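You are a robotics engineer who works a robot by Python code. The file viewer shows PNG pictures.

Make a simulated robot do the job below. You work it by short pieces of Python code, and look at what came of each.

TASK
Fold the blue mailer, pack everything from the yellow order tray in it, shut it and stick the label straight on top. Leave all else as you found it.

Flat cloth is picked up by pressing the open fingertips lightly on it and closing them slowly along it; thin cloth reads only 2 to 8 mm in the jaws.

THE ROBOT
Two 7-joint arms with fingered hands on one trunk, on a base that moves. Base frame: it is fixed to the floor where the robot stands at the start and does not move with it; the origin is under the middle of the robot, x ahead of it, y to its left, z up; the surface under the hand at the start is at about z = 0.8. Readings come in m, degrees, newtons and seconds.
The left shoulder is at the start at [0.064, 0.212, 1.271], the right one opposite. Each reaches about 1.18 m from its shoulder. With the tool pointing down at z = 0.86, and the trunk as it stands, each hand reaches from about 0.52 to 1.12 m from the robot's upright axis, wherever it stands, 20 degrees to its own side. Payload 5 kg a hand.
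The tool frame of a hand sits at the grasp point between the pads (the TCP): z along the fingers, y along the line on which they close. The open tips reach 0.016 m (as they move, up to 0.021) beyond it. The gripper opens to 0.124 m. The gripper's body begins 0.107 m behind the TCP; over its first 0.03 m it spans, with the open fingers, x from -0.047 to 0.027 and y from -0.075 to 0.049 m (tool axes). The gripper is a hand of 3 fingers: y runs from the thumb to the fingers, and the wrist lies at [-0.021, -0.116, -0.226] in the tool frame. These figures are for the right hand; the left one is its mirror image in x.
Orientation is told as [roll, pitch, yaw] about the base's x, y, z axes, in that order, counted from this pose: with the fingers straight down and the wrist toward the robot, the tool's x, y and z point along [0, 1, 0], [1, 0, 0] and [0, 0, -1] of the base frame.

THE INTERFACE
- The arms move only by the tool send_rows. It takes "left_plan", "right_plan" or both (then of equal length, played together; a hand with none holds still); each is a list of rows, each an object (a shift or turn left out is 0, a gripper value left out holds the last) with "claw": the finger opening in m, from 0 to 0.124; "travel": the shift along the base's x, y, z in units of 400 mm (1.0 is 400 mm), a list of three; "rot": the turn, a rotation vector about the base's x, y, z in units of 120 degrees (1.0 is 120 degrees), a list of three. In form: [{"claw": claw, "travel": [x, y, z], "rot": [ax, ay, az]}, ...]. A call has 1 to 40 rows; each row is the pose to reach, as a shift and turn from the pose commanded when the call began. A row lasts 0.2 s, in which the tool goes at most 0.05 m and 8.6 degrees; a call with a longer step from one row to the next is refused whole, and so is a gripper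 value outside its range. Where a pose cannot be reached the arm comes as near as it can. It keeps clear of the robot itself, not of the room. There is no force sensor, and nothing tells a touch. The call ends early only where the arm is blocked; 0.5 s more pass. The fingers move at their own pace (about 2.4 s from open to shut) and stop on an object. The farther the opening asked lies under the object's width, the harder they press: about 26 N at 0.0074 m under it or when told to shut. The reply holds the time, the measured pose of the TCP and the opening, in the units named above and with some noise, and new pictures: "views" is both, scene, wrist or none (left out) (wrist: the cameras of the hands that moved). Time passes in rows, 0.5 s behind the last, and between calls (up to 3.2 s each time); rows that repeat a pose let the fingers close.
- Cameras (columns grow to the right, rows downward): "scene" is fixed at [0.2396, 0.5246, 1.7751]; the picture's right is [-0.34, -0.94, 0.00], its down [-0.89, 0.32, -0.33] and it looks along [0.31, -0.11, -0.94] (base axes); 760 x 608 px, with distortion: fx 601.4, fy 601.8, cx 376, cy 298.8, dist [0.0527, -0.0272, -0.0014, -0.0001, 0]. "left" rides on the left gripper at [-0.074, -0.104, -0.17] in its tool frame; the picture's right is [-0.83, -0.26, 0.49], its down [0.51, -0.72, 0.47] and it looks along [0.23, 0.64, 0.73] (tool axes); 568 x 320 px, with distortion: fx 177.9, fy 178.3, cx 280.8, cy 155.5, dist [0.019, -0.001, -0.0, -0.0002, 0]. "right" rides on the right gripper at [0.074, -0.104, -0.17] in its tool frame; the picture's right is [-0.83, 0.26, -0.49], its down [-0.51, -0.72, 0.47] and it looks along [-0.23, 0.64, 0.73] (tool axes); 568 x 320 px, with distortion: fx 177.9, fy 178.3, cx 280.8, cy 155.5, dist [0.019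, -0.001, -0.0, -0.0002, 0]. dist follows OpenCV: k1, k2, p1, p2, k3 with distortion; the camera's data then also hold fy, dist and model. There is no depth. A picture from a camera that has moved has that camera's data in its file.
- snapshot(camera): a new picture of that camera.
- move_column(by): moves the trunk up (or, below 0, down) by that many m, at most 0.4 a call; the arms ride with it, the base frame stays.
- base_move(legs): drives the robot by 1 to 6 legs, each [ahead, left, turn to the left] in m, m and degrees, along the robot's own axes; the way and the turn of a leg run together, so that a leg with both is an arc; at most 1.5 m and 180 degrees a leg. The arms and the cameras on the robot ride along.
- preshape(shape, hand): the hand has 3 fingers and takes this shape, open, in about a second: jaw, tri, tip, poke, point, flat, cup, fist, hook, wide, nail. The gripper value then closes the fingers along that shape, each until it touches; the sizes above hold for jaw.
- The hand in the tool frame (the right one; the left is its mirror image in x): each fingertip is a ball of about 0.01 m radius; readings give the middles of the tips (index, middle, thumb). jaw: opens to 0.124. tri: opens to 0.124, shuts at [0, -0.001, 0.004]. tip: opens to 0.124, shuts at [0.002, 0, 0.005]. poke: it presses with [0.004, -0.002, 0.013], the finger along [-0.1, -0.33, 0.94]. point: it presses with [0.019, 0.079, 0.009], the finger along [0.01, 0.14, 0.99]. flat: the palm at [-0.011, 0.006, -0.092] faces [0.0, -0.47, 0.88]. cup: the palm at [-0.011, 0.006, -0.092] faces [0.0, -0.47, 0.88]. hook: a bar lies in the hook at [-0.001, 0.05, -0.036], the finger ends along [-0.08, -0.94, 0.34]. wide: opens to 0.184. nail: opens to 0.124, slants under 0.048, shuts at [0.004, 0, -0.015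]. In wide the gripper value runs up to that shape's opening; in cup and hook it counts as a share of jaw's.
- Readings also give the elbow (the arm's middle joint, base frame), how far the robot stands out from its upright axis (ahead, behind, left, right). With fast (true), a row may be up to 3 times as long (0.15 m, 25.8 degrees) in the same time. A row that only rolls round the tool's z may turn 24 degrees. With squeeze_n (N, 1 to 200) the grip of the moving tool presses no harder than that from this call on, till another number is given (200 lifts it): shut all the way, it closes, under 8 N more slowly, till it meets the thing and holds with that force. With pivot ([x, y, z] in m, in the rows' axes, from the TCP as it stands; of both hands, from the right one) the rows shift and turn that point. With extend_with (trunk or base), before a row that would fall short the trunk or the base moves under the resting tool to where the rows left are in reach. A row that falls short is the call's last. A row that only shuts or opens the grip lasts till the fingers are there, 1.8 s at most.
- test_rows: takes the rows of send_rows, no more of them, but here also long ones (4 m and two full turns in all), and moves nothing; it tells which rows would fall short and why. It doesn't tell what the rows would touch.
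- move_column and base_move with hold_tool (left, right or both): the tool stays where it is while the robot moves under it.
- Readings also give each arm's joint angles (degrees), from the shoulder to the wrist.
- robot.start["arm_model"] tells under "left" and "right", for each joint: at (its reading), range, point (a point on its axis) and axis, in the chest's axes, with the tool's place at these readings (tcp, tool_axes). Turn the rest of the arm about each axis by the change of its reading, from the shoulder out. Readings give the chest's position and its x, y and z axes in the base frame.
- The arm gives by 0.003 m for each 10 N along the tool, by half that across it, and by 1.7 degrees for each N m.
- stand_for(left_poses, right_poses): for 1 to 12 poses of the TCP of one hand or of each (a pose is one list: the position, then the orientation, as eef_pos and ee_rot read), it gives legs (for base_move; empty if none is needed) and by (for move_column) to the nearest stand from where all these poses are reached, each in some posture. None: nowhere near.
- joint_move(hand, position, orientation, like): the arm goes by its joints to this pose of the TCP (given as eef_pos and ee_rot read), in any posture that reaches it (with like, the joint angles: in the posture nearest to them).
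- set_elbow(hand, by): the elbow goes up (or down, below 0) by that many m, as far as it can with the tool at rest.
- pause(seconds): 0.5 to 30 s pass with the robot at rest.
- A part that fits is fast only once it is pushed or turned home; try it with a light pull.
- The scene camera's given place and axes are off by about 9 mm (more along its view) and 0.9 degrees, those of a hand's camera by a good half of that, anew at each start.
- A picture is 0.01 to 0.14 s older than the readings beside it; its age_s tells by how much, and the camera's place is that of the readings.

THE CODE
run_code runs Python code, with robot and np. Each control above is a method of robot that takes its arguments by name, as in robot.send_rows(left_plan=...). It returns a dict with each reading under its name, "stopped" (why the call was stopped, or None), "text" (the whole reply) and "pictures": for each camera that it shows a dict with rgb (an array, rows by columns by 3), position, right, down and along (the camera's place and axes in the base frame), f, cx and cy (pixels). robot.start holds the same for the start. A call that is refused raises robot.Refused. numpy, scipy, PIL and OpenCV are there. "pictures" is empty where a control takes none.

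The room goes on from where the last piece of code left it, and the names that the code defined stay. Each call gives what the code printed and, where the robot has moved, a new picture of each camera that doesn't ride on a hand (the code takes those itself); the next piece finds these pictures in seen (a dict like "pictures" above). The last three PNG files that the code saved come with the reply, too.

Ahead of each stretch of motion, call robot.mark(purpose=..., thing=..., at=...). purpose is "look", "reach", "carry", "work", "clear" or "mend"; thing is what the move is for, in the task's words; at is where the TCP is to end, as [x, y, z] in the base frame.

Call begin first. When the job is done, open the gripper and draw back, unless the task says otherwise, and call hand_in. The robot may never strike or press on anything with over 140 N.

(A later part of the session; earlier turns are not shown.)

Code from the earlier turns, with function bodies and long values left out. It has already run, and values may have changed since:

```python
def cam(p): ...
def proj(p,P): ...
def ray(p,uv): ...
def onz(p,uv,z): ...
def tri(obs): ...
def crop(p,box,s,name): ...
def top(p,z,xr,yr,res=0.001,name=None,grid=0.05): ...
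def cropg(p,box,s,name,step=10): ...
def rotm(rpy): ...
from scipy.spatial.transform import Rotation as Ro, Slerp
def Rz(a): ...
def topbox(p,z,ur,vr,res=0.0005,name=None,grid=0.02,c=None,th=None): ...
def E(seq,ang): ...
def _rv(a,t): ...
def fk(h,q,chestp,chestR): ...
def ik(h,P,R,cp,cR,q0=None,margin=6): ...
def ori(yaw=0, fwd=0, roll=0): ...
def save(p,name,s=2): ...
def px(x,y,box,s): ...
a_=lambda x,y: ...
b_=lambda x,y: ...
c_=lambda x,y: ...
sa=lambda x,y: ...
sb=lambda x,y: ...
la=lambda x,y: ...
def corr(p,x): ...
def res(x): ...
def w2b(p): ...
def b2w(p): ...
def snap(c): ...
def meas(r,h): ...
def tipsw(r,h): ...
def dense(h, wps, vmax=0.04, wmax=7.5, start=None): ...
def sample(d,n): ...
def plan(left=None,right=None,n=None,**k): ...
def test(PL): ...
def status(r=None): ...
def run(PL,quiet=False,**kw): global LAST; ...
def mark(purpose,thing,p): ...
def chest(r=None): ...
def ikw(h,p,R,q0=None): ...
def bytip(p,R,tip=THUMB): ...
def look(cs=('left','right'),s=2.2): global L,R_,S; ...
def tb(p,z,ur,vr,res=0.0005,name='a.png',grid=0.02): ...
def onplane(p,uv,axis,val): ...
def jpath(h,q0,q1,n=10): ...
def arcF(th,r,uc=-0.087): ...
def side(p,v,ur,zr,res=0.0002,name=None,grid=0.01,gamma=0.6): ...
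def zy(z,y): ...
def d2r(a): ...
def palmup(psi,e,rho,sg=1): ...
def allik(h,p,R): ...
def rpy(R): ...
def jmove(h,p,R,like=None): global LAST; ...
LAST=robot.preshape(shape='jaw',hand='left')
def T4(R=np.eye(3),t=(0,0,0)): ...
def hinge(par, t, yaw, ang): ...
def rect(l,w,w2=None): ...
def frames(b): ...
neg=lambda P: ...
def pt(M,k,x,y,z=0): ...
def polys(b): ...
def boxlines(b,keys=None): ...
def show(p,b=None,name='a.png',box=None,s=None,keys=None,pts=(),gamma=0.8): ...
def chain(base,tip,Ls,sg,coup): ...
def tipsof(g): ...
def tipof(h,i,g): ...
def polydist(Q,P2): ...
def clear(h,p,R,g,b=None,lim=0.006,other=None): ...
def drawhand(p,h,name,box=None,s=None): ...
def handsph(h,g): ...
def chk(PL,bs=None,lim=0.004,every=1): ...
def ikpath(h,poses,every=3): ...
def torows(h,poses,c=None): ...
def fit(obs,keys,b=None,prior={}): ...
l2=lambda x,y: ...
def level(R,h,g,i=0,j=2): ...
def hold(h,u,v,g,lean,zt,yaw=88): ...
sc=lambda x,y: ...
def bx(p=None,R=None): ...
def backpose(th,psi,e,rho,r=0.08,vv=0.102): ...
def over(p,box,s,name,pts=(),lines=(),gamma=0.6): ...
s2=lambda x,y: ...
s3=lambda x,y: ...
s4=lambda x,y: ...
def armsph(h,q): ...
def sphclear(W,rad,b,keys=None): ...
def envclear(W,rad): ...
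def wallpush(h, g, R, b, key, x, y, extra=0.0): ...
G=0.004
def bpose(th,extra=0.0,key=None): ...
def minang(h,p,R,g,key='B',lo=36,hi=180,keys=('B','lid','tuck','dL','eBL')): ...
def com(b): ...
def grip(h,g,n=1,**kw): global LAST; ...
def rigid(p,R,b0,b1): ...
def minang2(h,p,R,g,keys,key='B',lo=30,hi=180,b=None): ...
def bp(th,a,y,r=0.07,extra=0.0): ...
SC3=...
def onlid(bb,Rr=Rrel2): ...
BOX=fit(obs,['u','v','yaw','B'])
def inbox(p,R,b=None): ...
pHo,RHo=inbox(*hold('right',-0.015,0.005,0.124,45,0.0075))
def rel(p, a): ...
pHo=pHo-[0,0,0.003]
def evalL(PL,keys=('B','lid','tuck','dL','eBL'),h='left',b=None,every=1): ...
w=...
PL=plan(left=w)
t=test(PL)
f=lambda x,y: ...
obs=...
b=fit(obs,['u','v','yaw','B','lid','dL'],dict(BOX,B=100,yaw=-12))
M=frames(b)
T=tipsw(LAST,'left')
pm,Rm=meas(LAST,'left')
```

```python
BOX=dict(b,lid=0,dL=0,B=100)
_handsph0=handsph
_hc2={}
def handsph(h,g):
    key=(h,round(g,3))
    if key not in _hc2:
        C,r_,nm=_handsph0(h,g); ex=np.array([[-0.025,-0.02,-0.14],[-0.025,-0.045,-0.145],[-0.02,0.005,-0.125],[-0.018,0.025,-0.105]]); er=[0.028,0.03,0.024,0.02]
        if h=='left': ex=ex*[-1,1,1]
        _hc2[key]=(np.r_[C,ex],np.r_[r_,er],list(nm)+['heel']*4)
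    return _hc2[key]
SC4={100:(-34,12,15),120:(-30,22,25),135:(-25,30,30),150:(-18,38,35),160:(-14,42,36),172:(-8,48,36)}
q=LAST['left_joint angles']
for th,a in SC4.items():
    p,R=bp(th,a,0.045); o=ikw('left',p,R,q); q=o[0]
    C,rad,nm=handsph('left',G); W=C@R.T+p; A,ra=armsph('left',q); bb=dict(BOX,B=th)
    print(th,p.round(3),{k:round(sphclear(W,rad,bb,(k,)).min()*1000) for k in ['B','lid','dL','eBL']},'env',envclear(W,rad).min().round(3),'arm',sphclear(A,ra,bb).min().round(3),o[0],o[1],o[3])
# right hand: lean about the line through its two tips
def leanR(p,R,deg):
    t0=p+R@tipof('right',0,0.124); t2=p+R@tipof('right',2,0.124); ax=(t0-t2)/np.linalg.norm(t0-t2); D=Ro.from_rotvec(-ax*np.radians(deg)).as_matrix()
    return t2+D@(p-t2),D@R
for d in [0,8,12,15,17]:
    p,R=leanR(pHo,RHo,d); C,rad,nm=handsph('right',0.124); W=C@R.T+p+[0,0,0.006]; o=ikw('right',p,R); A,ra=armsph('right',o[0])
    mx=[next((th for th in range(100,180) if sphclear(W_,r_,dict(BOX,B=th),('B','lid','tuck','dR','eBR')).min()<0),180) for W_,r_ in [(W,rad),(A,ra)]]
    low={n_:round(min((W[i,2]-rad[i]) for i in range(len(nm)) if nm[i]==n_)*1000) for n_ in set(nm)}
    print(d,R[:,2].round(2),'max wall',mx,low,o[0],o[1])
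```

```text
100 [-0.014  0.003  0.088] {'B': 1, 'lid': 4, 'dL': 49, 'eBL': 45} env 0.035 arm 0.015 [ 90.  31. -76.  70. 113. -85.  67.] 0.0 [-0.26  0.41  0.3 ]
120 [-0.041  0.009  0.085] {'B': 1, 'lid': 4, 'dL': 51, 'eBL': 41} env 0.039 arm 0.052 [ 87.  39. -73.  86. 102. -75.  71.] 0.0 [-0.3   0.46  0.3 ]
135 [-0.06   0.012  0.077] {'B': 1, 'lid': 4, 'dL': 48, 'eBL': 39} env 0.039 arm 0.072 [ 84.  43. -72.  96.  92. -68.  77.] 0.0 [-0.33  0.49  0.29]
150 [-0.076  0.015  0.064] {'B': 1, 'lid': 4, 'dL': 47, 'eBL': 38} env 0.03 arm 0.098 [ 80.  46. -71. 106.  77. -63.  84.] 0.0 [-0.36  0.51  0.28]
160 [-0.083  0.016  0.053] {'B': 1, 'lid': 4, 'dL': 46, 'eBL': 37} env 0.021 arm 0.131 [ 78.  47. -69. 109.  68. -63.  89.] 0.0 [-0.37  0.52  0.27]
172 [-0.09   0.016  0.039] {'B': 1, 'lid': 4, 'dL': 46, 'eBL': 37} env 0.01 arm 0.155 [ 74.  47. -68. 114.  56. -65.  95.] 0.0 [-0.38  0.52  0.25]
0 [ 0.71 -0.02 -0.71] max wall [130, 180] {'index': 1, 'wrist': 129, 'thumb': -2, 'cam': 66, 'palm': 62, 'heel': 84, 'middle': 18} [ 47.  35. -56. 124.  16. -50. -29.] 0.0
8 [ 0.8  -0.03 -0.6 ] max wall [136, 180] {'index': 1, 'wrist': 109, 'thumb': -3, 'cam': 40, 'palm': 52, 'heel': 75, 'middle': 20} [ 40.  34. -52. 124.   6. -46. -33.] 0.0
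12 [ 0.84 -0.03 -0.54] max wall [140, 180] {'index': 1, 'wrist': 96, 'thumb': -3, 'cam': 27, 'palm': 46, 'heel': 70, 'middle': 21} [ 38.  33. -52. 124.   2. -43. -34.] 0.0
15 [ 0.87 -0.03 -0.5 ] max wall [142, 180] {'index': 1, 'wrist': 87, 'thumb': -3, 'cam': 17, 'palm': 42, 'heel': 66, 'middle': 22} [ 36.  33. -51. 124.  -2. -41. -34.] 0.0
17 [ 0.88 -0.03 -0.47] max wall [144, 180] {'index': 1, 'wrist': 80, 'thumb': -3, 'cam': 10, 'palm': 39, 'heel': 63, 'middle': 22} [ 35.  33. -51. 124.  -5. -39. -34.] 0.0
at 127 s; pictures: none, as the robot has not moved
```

```python
w=[(*bp(100,(-15,9,15),0.072,r=0.068,extra=0.002),G,0.006),(*bp(107,(-28,14,17),0.062,r=0.068,extra=0.002),G,0.008),(*bp(125,(-29,24,26),0.055,r=0.068,extra=0.002),G,0.008)]
p8,R8=leanR(pHo,RHo,8)
PL=plan(left=w,right=[(p8,R8,0.124)],wmax=5); evalL(PL,keys=('B','dL','eBL'),b=lambda i:dict(BOX,B=100+max(0,i-2)*25/(len(PL['left'])-3)))
t=test(PL)
if 'every row is in reach' in t['text']:
    mark('work','blue mailer back wall',PL['left'][-1][0])
    r=run(PL)
    look(()); show(S,dict(BOX,B=125),'a.png'); show(L,dict(BOX,B=125),'b.png'); show(R_,dict(BOX,B=125),'c.png')
```

```text
0 [-0.009  0.027  0.087] 0.004 {'B': -2, 'dL': 5, 'eBL': 12} env 31 arm 56 118 [ 78  39 -62  82 107 -74  84] 0.0
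1 [-0.007  0.033  0.086] 0.004 {'B': -2, 'dL': 11, 'eBL': 13} env 30 arm 65 118 [ 79  39 -63  80 108 -76  82] 0.0
2 [-0.01   0.031  0.086] 0.004 {'B': -4, 'dL': 15, 'eBL': 15} env 31 arm 53 122 [ 81  38 -66  79 108 -77  79] 0.0
3 [-0.014  0.027  0.085] 0.004 {'B': -1, 'dL': 30, 'eBL': 21} env 32 arm 53 136 [ 84  38 -69  78 109 -78  76] 0.0
4 [-0.018  0.024  0.085] 0.004 {'B': 1, 'dL': 42, 'eBL': 27} env 33 arm 45 140 [ 86  37 -72  77 109 -80  73] 0.0
5 [-0.024  0.022  0.084] 0.004 {'B': 1, 'dL': 47, 'eBL': 30} env 34 arm 44 151 [ 87  37 -73  79 108 -79  71] 0.0
6 [-0.031  0.021  0.083] 0.004 {'B': 0, 'dL': 47, 'eBL': 30} env 34 arm 49 157 [ 87  38 -73  82 105 -77  71] 0.0
7 [-0.038  0.021  0.081] 0.004 {'B': -1, 'dL': 47, 'eBL': 31} env 35 arm 47 153 [ 86  39 -73  85 103 -75  71] 0.0
8 [-0.046  0.02   0.08 ] 0.004 {'B': -1, 'dL': 47, 'eBL': 33} env 36 arm 55 159 [ 86  40 -73  88 100 -73  71] 0.0
every row is in reach
left fingertips at the last pose, as now bent (base frame): [[0.444, 0.551, 0.871], [0.426, 0.565, 0.863], [0.425, 0.553, 0.889]]
right fingertips at the last pose, as now bent (base frame): [[0.343, 0.603, 0.805], [0.36, 0.603, 0.824], [0.372, 0.461, 0.807]]
["left joints allow a turn about the tool's z of: [150.0, -100.0]", "right joints allow a turn about the tool's z of: [40.0, -220.0]"]
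t 131.3 stopped None
left pos [-0.0465  0.0198  0.0797] err mm [-1.   0.1 -0.2] rot err [ 0.  -0.1 -0.1] w 0.0048 q [74.7, 36.0, -55.2, 87.8, 89.7, -83.8, 71.8] elbow [-0.33  0.44  0.23]
   tips [[-0.0385, 0.0101, 0.0714], [-0.0514, 0.0288, 0.0623], [-0.0565, 0.0171, 0.0892]]
right pos [-0.1257  0.0133  0.0185] err mm [-0.3  2.1  8.2] rot err [ 0.4 -0.5 -0. ] w 0.1106 q [32.7, 27.3, -43.1, 124.7, 10.6, -47.3, -45.6] elbow [-0.57 -0.43  0.05]
   tips [[-0.1205, 0.0764, 0.0119], [-0.1075, 0.0829, 0.0326], [-0.129, -0.0554, 0.0137]]
at 131 s; pictures: scene, a.png, b.png, c.png
```

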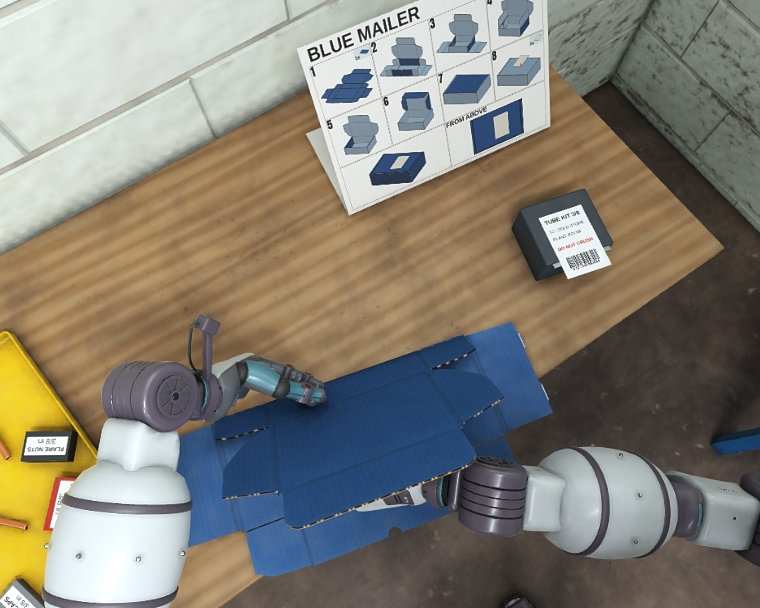

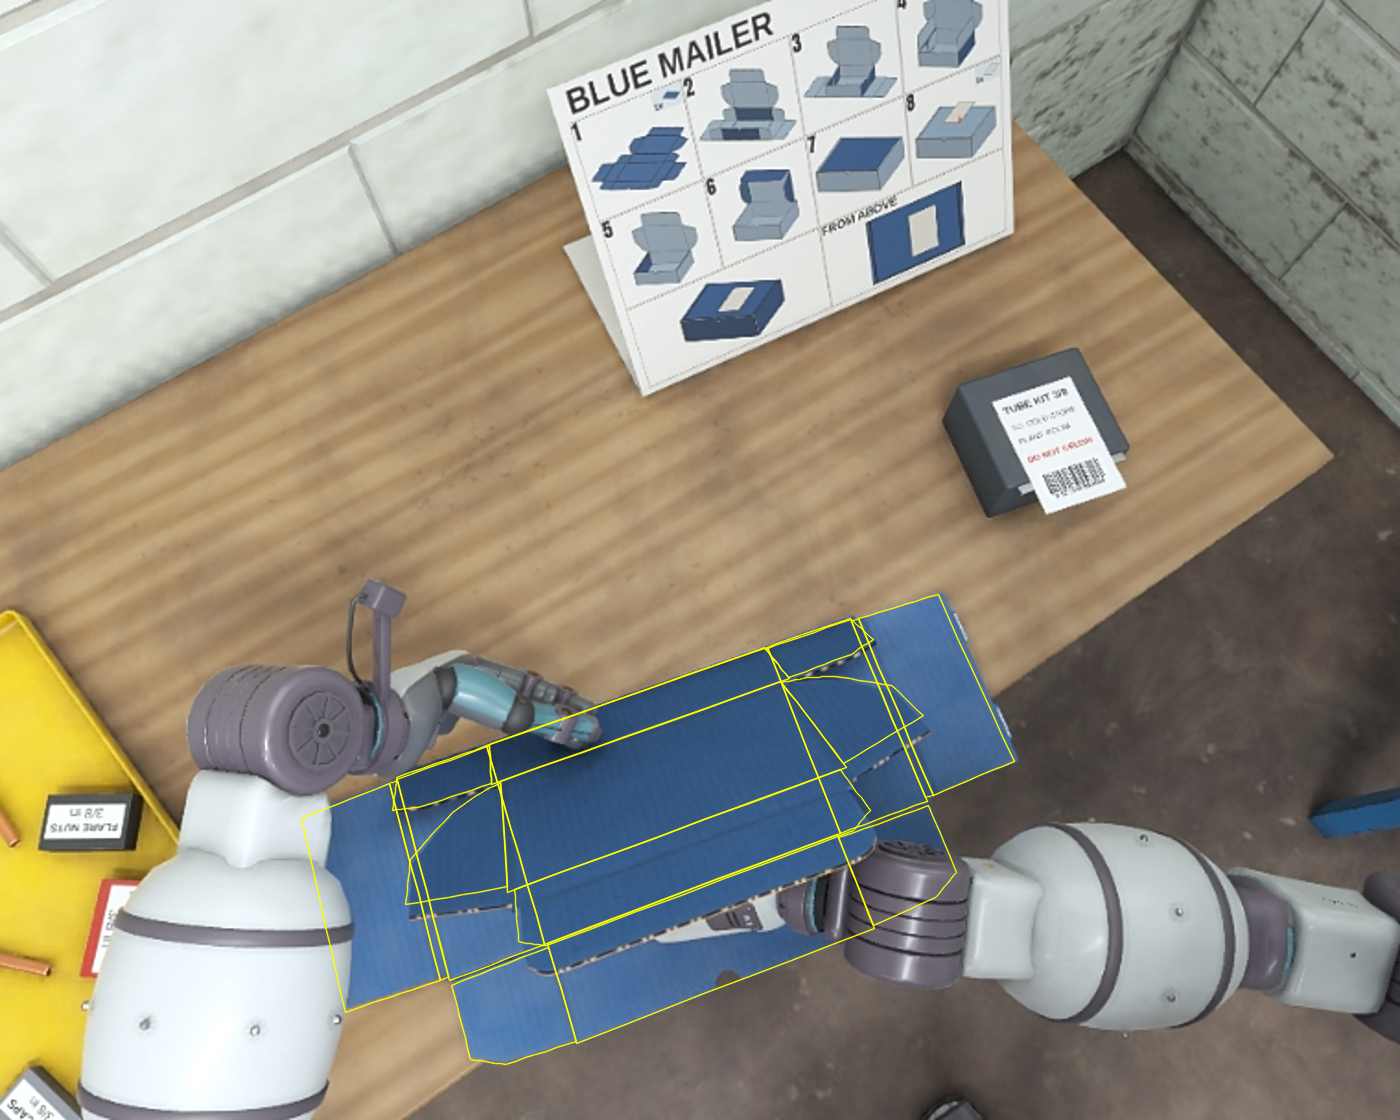

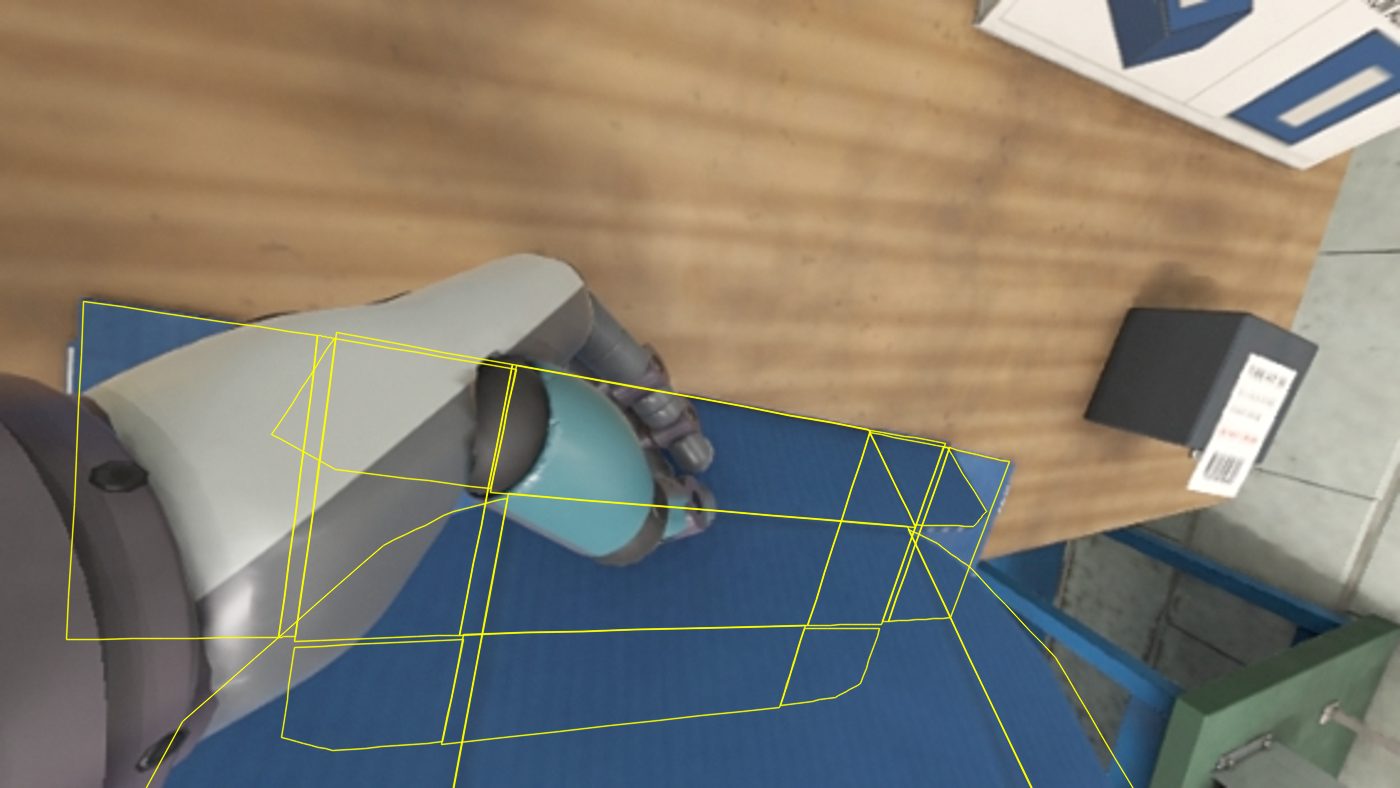

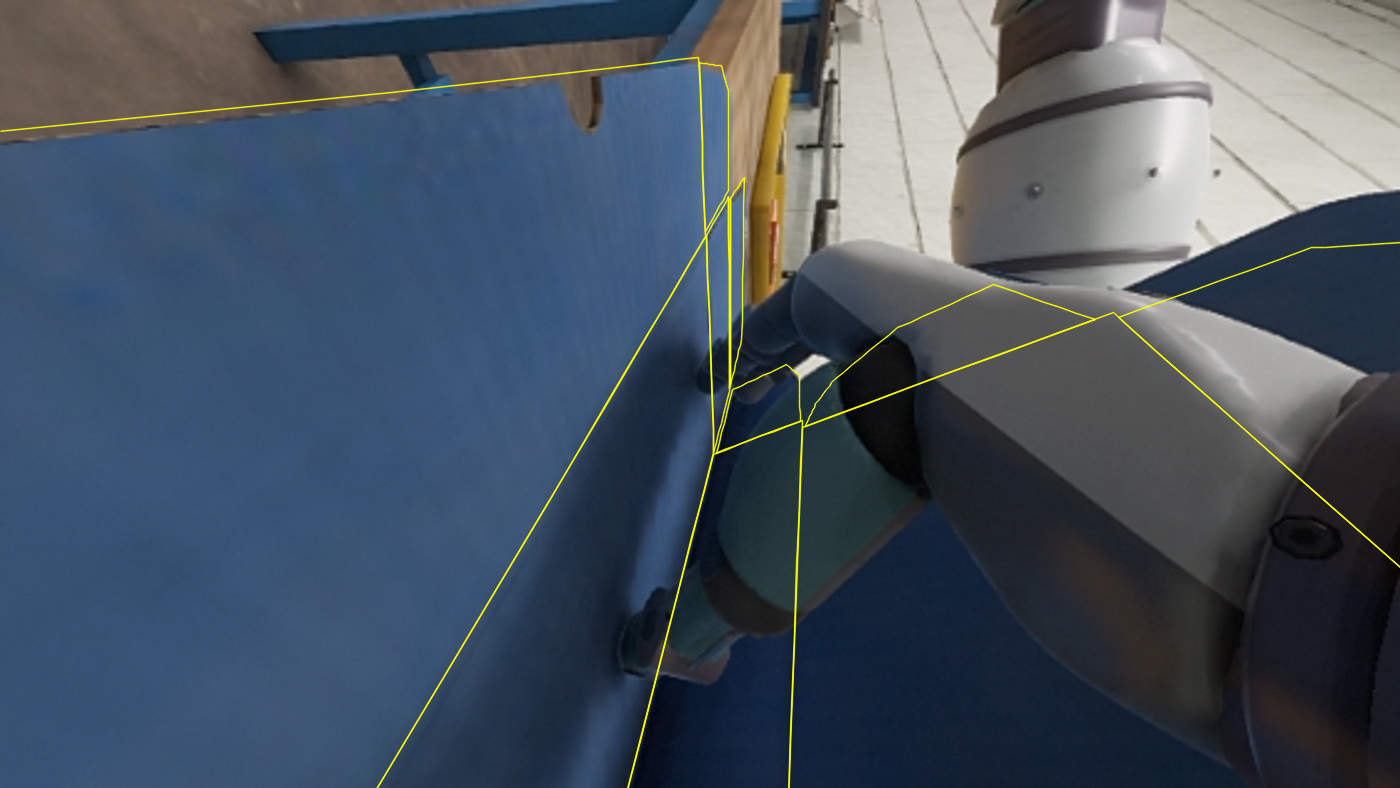

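```python
w=[(*bp(140,(-23,33,32),0.052,r=0.068,extra=0.001),G,0.008),(*bp(157,(-15,41,36),0.05,r=0.066,extra=0.001),G,0.008)]
p15,R15=leanR(pHo+[0,0,0.0015],RHo,15)
PL=plan(left=w,wmax=5); n=len(PL['left'])
PL['right']=sample(dense('right',[(p15,R15,0.124)]),3); PL['right']+=[PL['right'][-1]]*(n-3)
t=test(PL)
if 'every row is in reach' in t['text']:
    mark('work','blue mailer back wall',PL['left'][-1][0])
    r=run(PL)
    look(()); bb=dict(BOX,B=157,lid=-15); show(S,bb,'a.png'); show(L,bb,'b.png'); show(R_,bb,'c.png')
```

```text
every row is in reach
left fingertips at the last pose, as now bent (base frame): [[0.416, 0.546, 0.848], [0.401, 0.56, 0.837], [0.392, 0.544, 0.859]]
right fingertips at the last pose, as now bent (base frame): [[0.348, 0.593, 0.805], [0.358, 0.603, 0.827], [0.372, 0.464, 0.808]]
["left joints allow a turn about the tool's z of: [220.0, -140.0]", "right joints allow a turn about the tool's z of: [40.0, -200.0]"]
t 135.2 stopped None
left pos [-0.0712  0.0214  0.0626] err mm [5.8 1.7 8.4] rot err [-0.1 -0.6  0.2] w 0.0043 q [69.7, 44.0, -57.2, 107.5, 67.6, -69.4, 83.4] elbow [-0.38  0.5   0.23]
   tips [[-0.0596, 0.0133, 0.0571], [-0.0752, 0.0323, 0.0507], [-0.0835, 0.0168, 0.0675]]
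right pos [-0.1281  0.0141  0.0183] err mm [-2.   2.9  6.6] rot err [ 0.2 -0.6  0.3] w 0.1092 q [29.5, 27.1, -43.0, 124.5, 3.6, -40.7, -47.1] elbow [-0.59 -0.43  0.04]
   tips [[-0.1232, 0.0739, 0.0125], [-0.112, 0.0839, 0.0339], [-0.1308, -0.0531, 0.0127]]
at 135 s; pictures: scene, a.png, b.png, c.png
```

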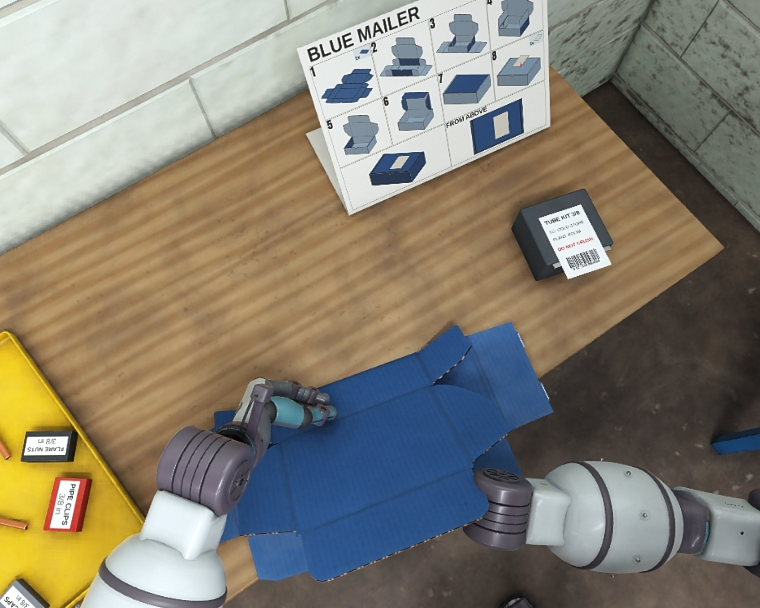

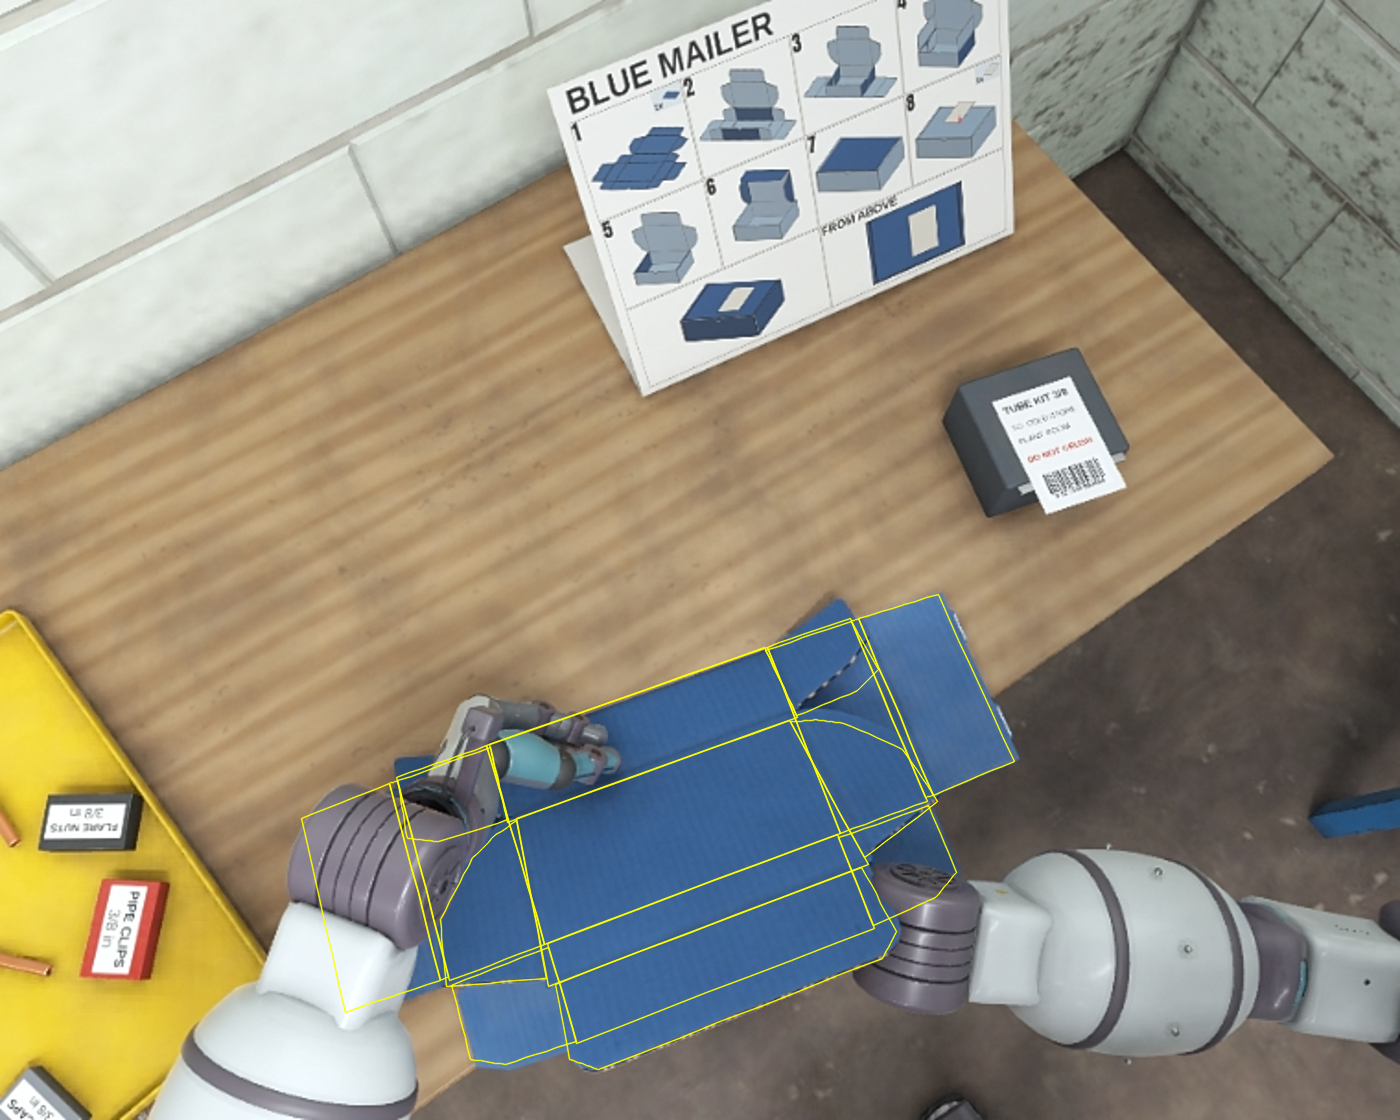

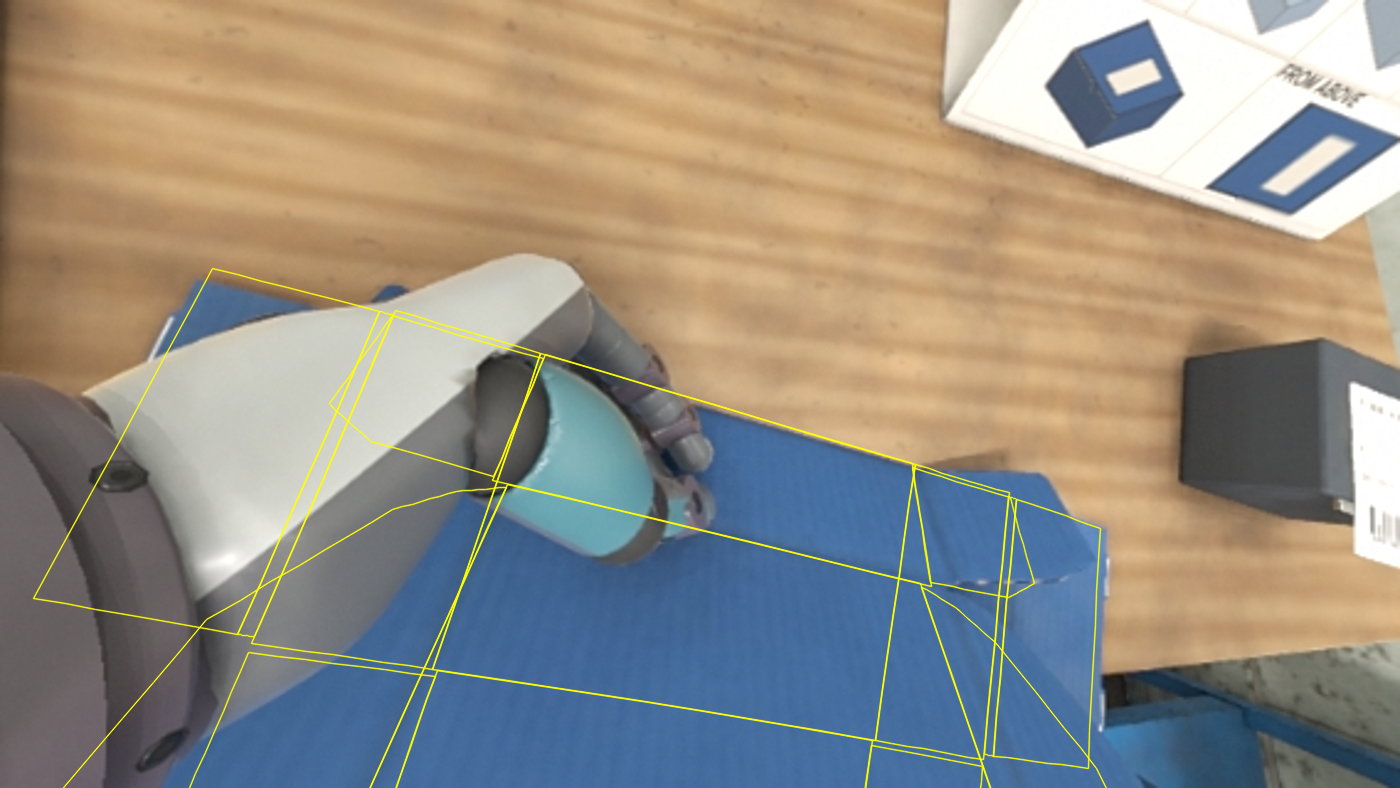

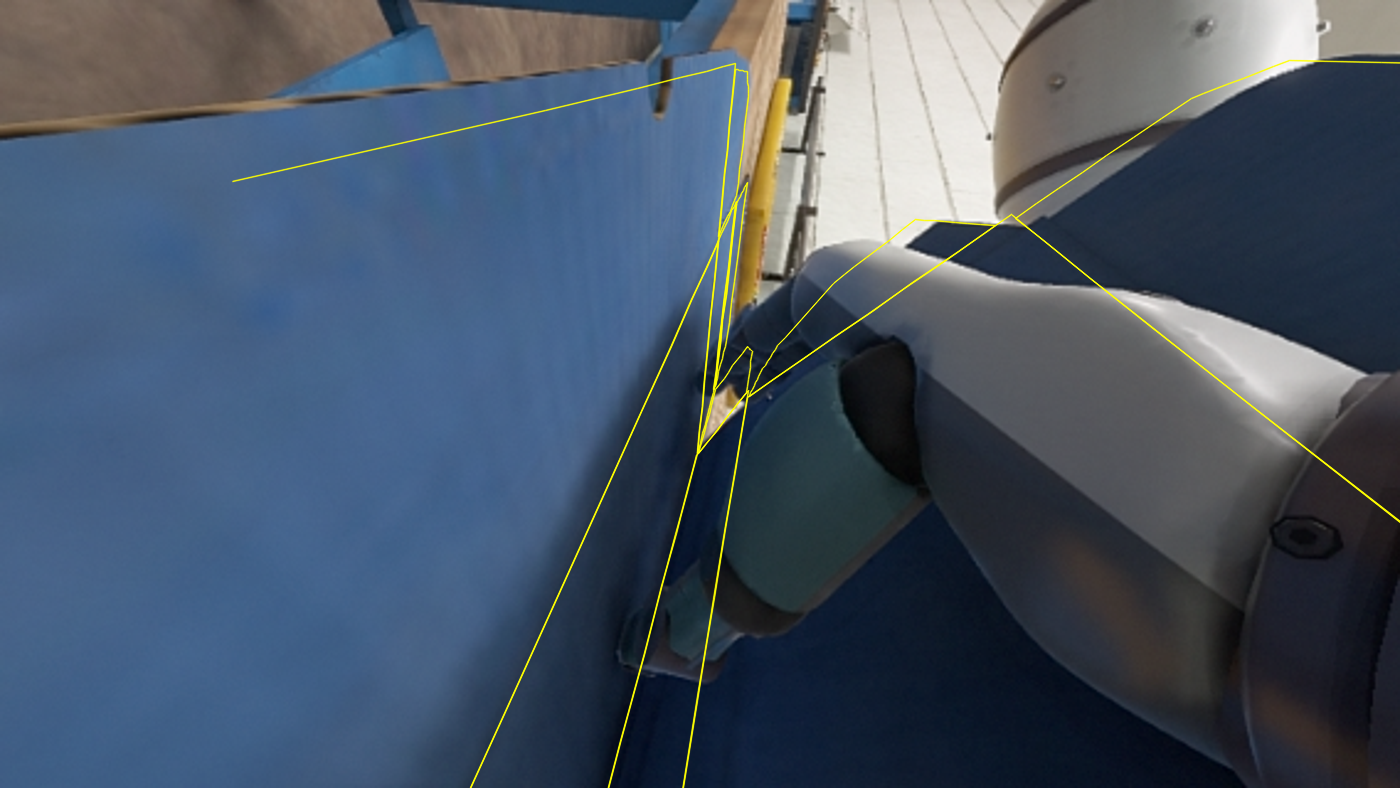

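```python
f=lambda x,y:px(x,y,(0,0),1400/760); g_=lambda x,y:px(x,y,(0,0),1400/568)
S_pk,L_pk=S,L
obs=[(S,('eBR',0.083,0.004),f(841,599)),(S,('eBR',0.0,0.078),f(795,709)),(L,('eBR',0.083,0.004),g_(1040,472)),(L,('eBR',0.0,0.078),g_(935,580)),(S,('dR',0.071,0.137),f(936,797)),(S,('dL',0.071,-0.137),f(445,980))]
bb=fit(obs,['B','lid','eBR'],dict(BOX,B=150,lid=-8,eBR=-20))
T=tipsw(LAST,'left')
for th in (140,145,150):
    M=frames(dict(BOX,B=th)); print(th,((T-M['B'][:3,3])@M['B'][:3,:3]).round(4).tolist())
w=[(*bp(140,(-23,33,32),0.052,r=0.068),G,0.01),(*bp(120,(-29,22,25),0.058,r=0.068),G,0.012),(*bp(95,(-27,12,14),0.07,r=0.068),G,0.012)]
PL=plan(left=w,right=[(p8+[0,0,0.002],R8,0.124)],wmax=7); evalL(PL,keys=('B','dL','eBL'),b=dict(BOX,B=95),every=20)
t=test(PL)
if 'every row is in reach' in t['text']:
    mark('work','blue mailer back wall',PL['left'][-1][0])
    r=run(PL)
    look(()); bb=dict(BOX,B=95); show(S,bb,'a.png'); show(L,bb,'b.png'); show(R_,bb,'c.png')
```

```text
{'B': 151.6, 'lid': -9.8, 'eBR': -23.4} res [0.5 1.1 2.9 2.  1.  1.4]
140 [[0.0634, 0.0381, -0.02], [0.0745, 0.0526, -0.0023], [0.0885, 0.0355, -0.0125]]
145 [[0.0615, 0.0381, -0.0254], [0.0741, 0.0526, -0.0088], [0.0871, 0.0355, -0.0202]]
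150 [[0.059, 0.0381, -0.0307], [0.073, 0.0526, -0.0152], [0.085, 0.0355, -0.0277]]
0 [-0.071  0.02   0.062] 0.004 {'B': -12, 'dL': -19, 'eBL': -11} env 27 arm 89 159 [ 81  46 -71 104  79 -63  82] 0.0
7 [-0.001  0.027  0.086] 0.004 {'B': 1, 'dL': 29, 'eBL': 28} env 32 arm 41 147 [ 88  34 -73  71 111 -83  71] 0.0
every row is in reach
left fingertips at the last pose, as now bent (base frame): [[0.484, 0.568, 0.875], [0.463, 0.58, 0.873], [0.469, 0.571, 0.897]]
right fingertips at the last pose, as now bent (base frame): [[0.348, 0.591, 0.806], [0.36, 0.603, 0.826], [0.371, 0.465, 0.807]]
["left joints allow a turn about the tool's z of: [140.0, -60.0]", "right joints allow a turn about the tool's z of: [40.0, -220.0]"]
t 139.4 stopped None
left pos [-0.0001  0.027   0.0862] err mm [0.8 0.4 0.6] rot err [0.1 0.1 0. ] w 0.0047 q [78.4, 30.1, -54.6, 71.0, 98.5, -92.2, 73.8] elbow [-0.3   0.4   0.23]
   tips [[0.0064, 0.0176, 0.0763], [-0.0102, 0.0343, 0.072], [-0.0069, 0.0239, 0.0981]]
right pos [-0.1277  0.0137  0.0181] err mm [-2.3  2.5  5.8] rot err [ 0.4 -0.6  0.4] w 0.1093 q [33.1, 27.5, -43.3, 124.9, 10.9, -47.5, -45.6] elbow [-0.56 -0.43  0.04]
   tips [[-0.123, 0.0733, 0.0111], [-0.1099, 0.0834, 0.0322], [-0.1309, -0.0535, 0.0124]]
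at 139 s; pictures: scene, a.png, b.png, c.png
```

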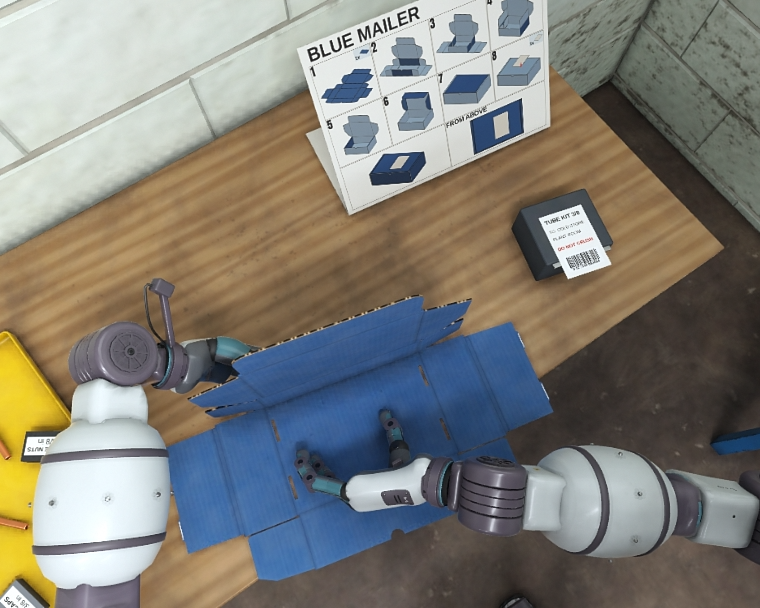

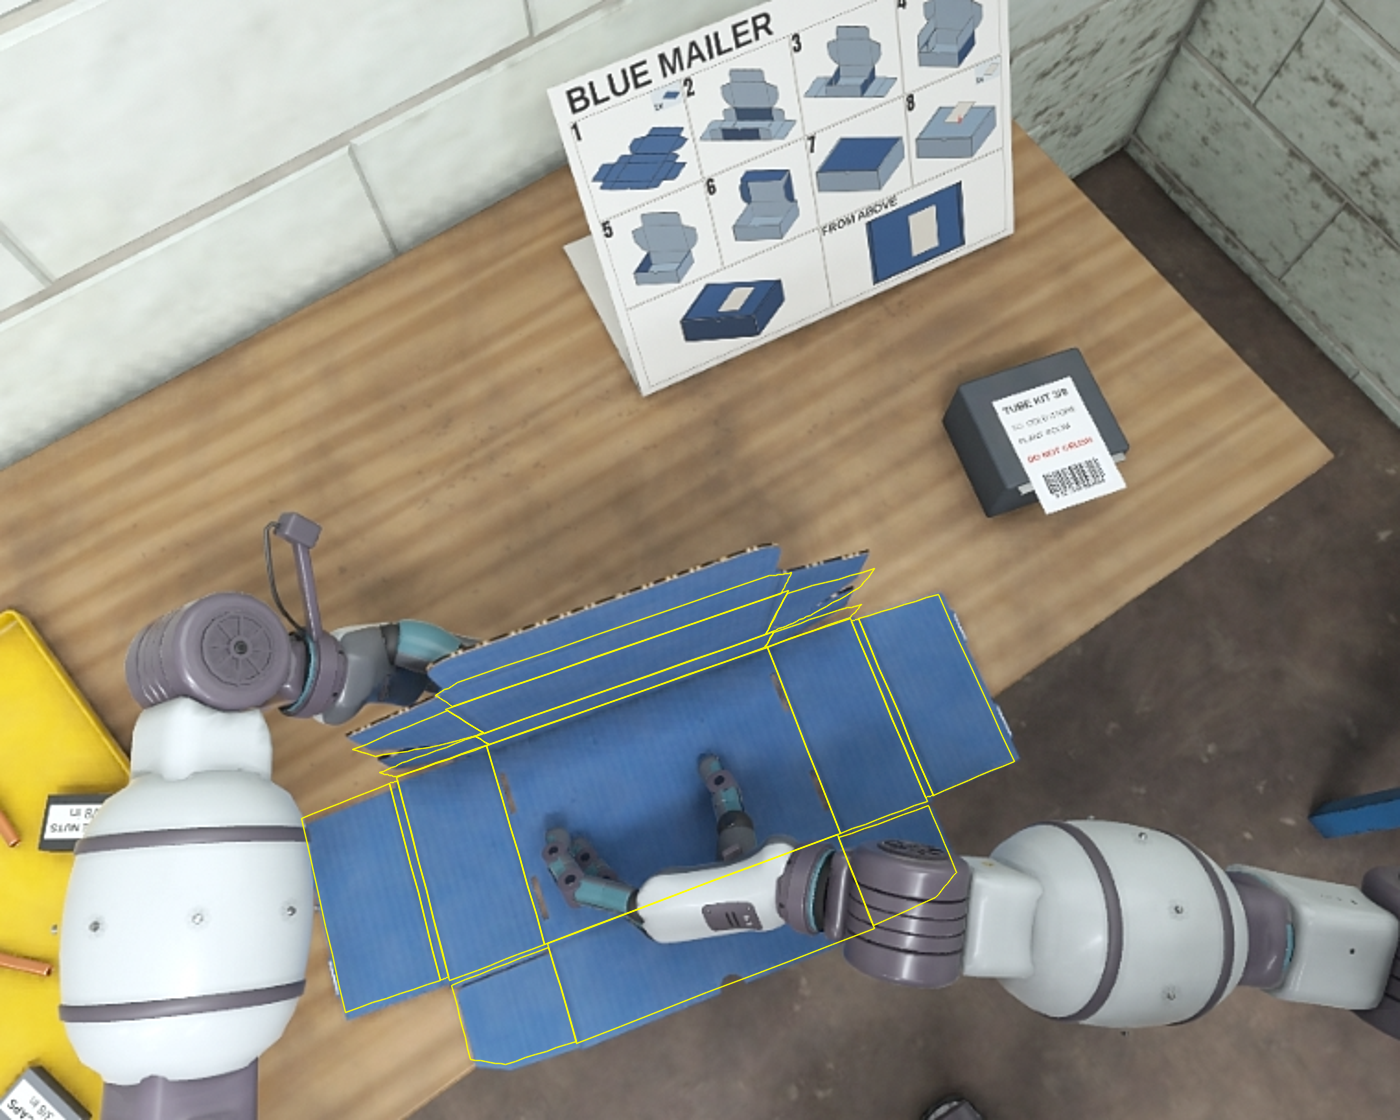

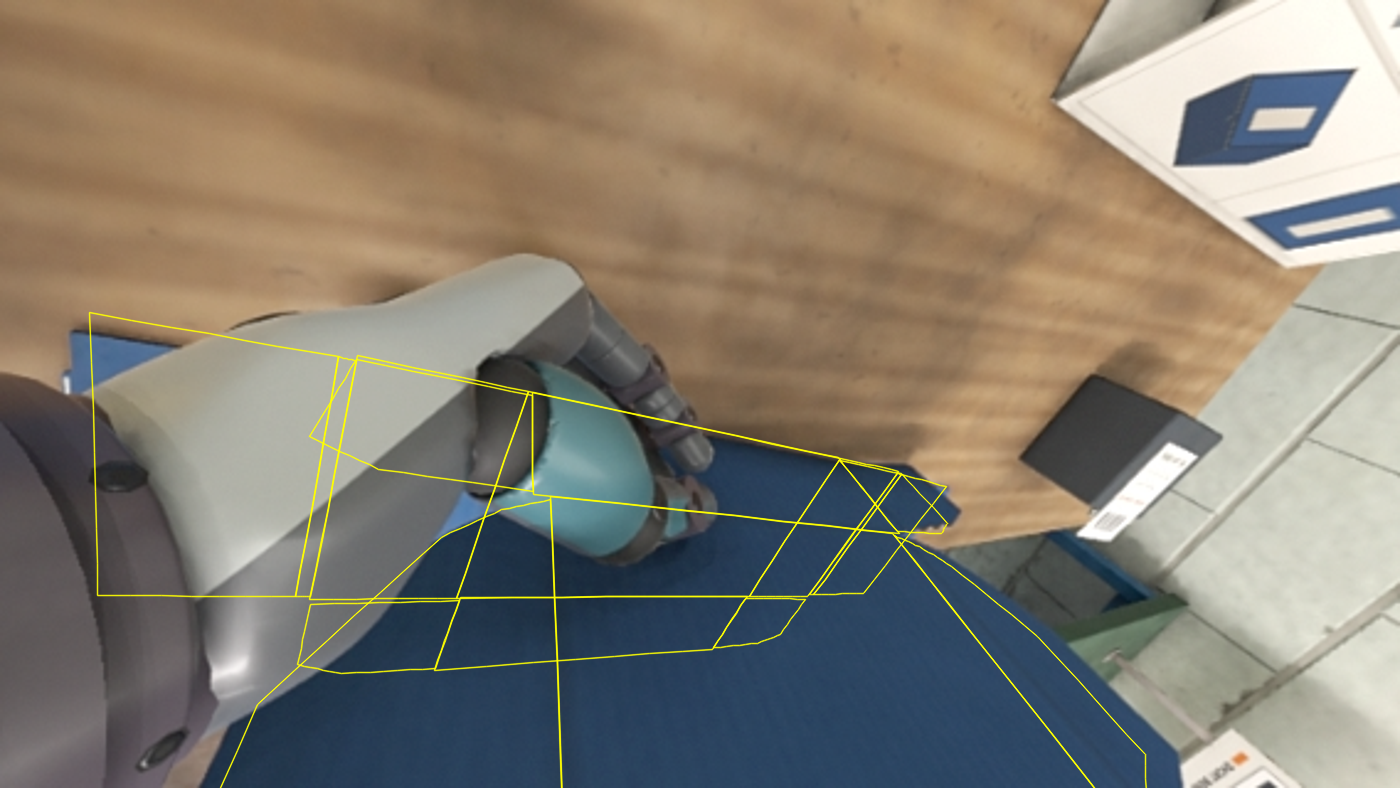

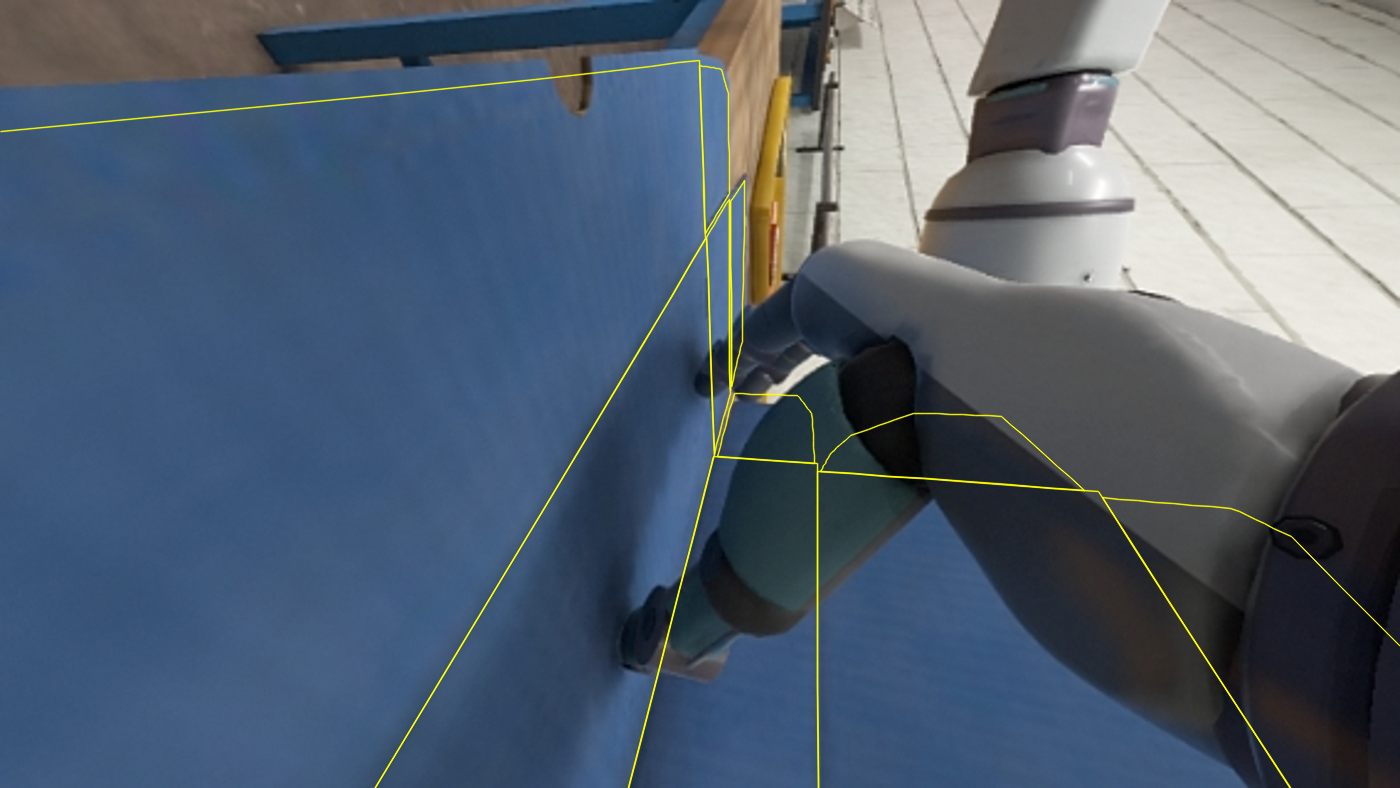

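```python
cropg(S,(380,280,500,370),10,'a.png',10)
cropg(S,(170,340,290,430),10,'b.png',10)
cropg(L,(320,160,420,240),12,'c.png',10)
```

```text
at 139 s; pictures: a.png, b.png, c.png
```

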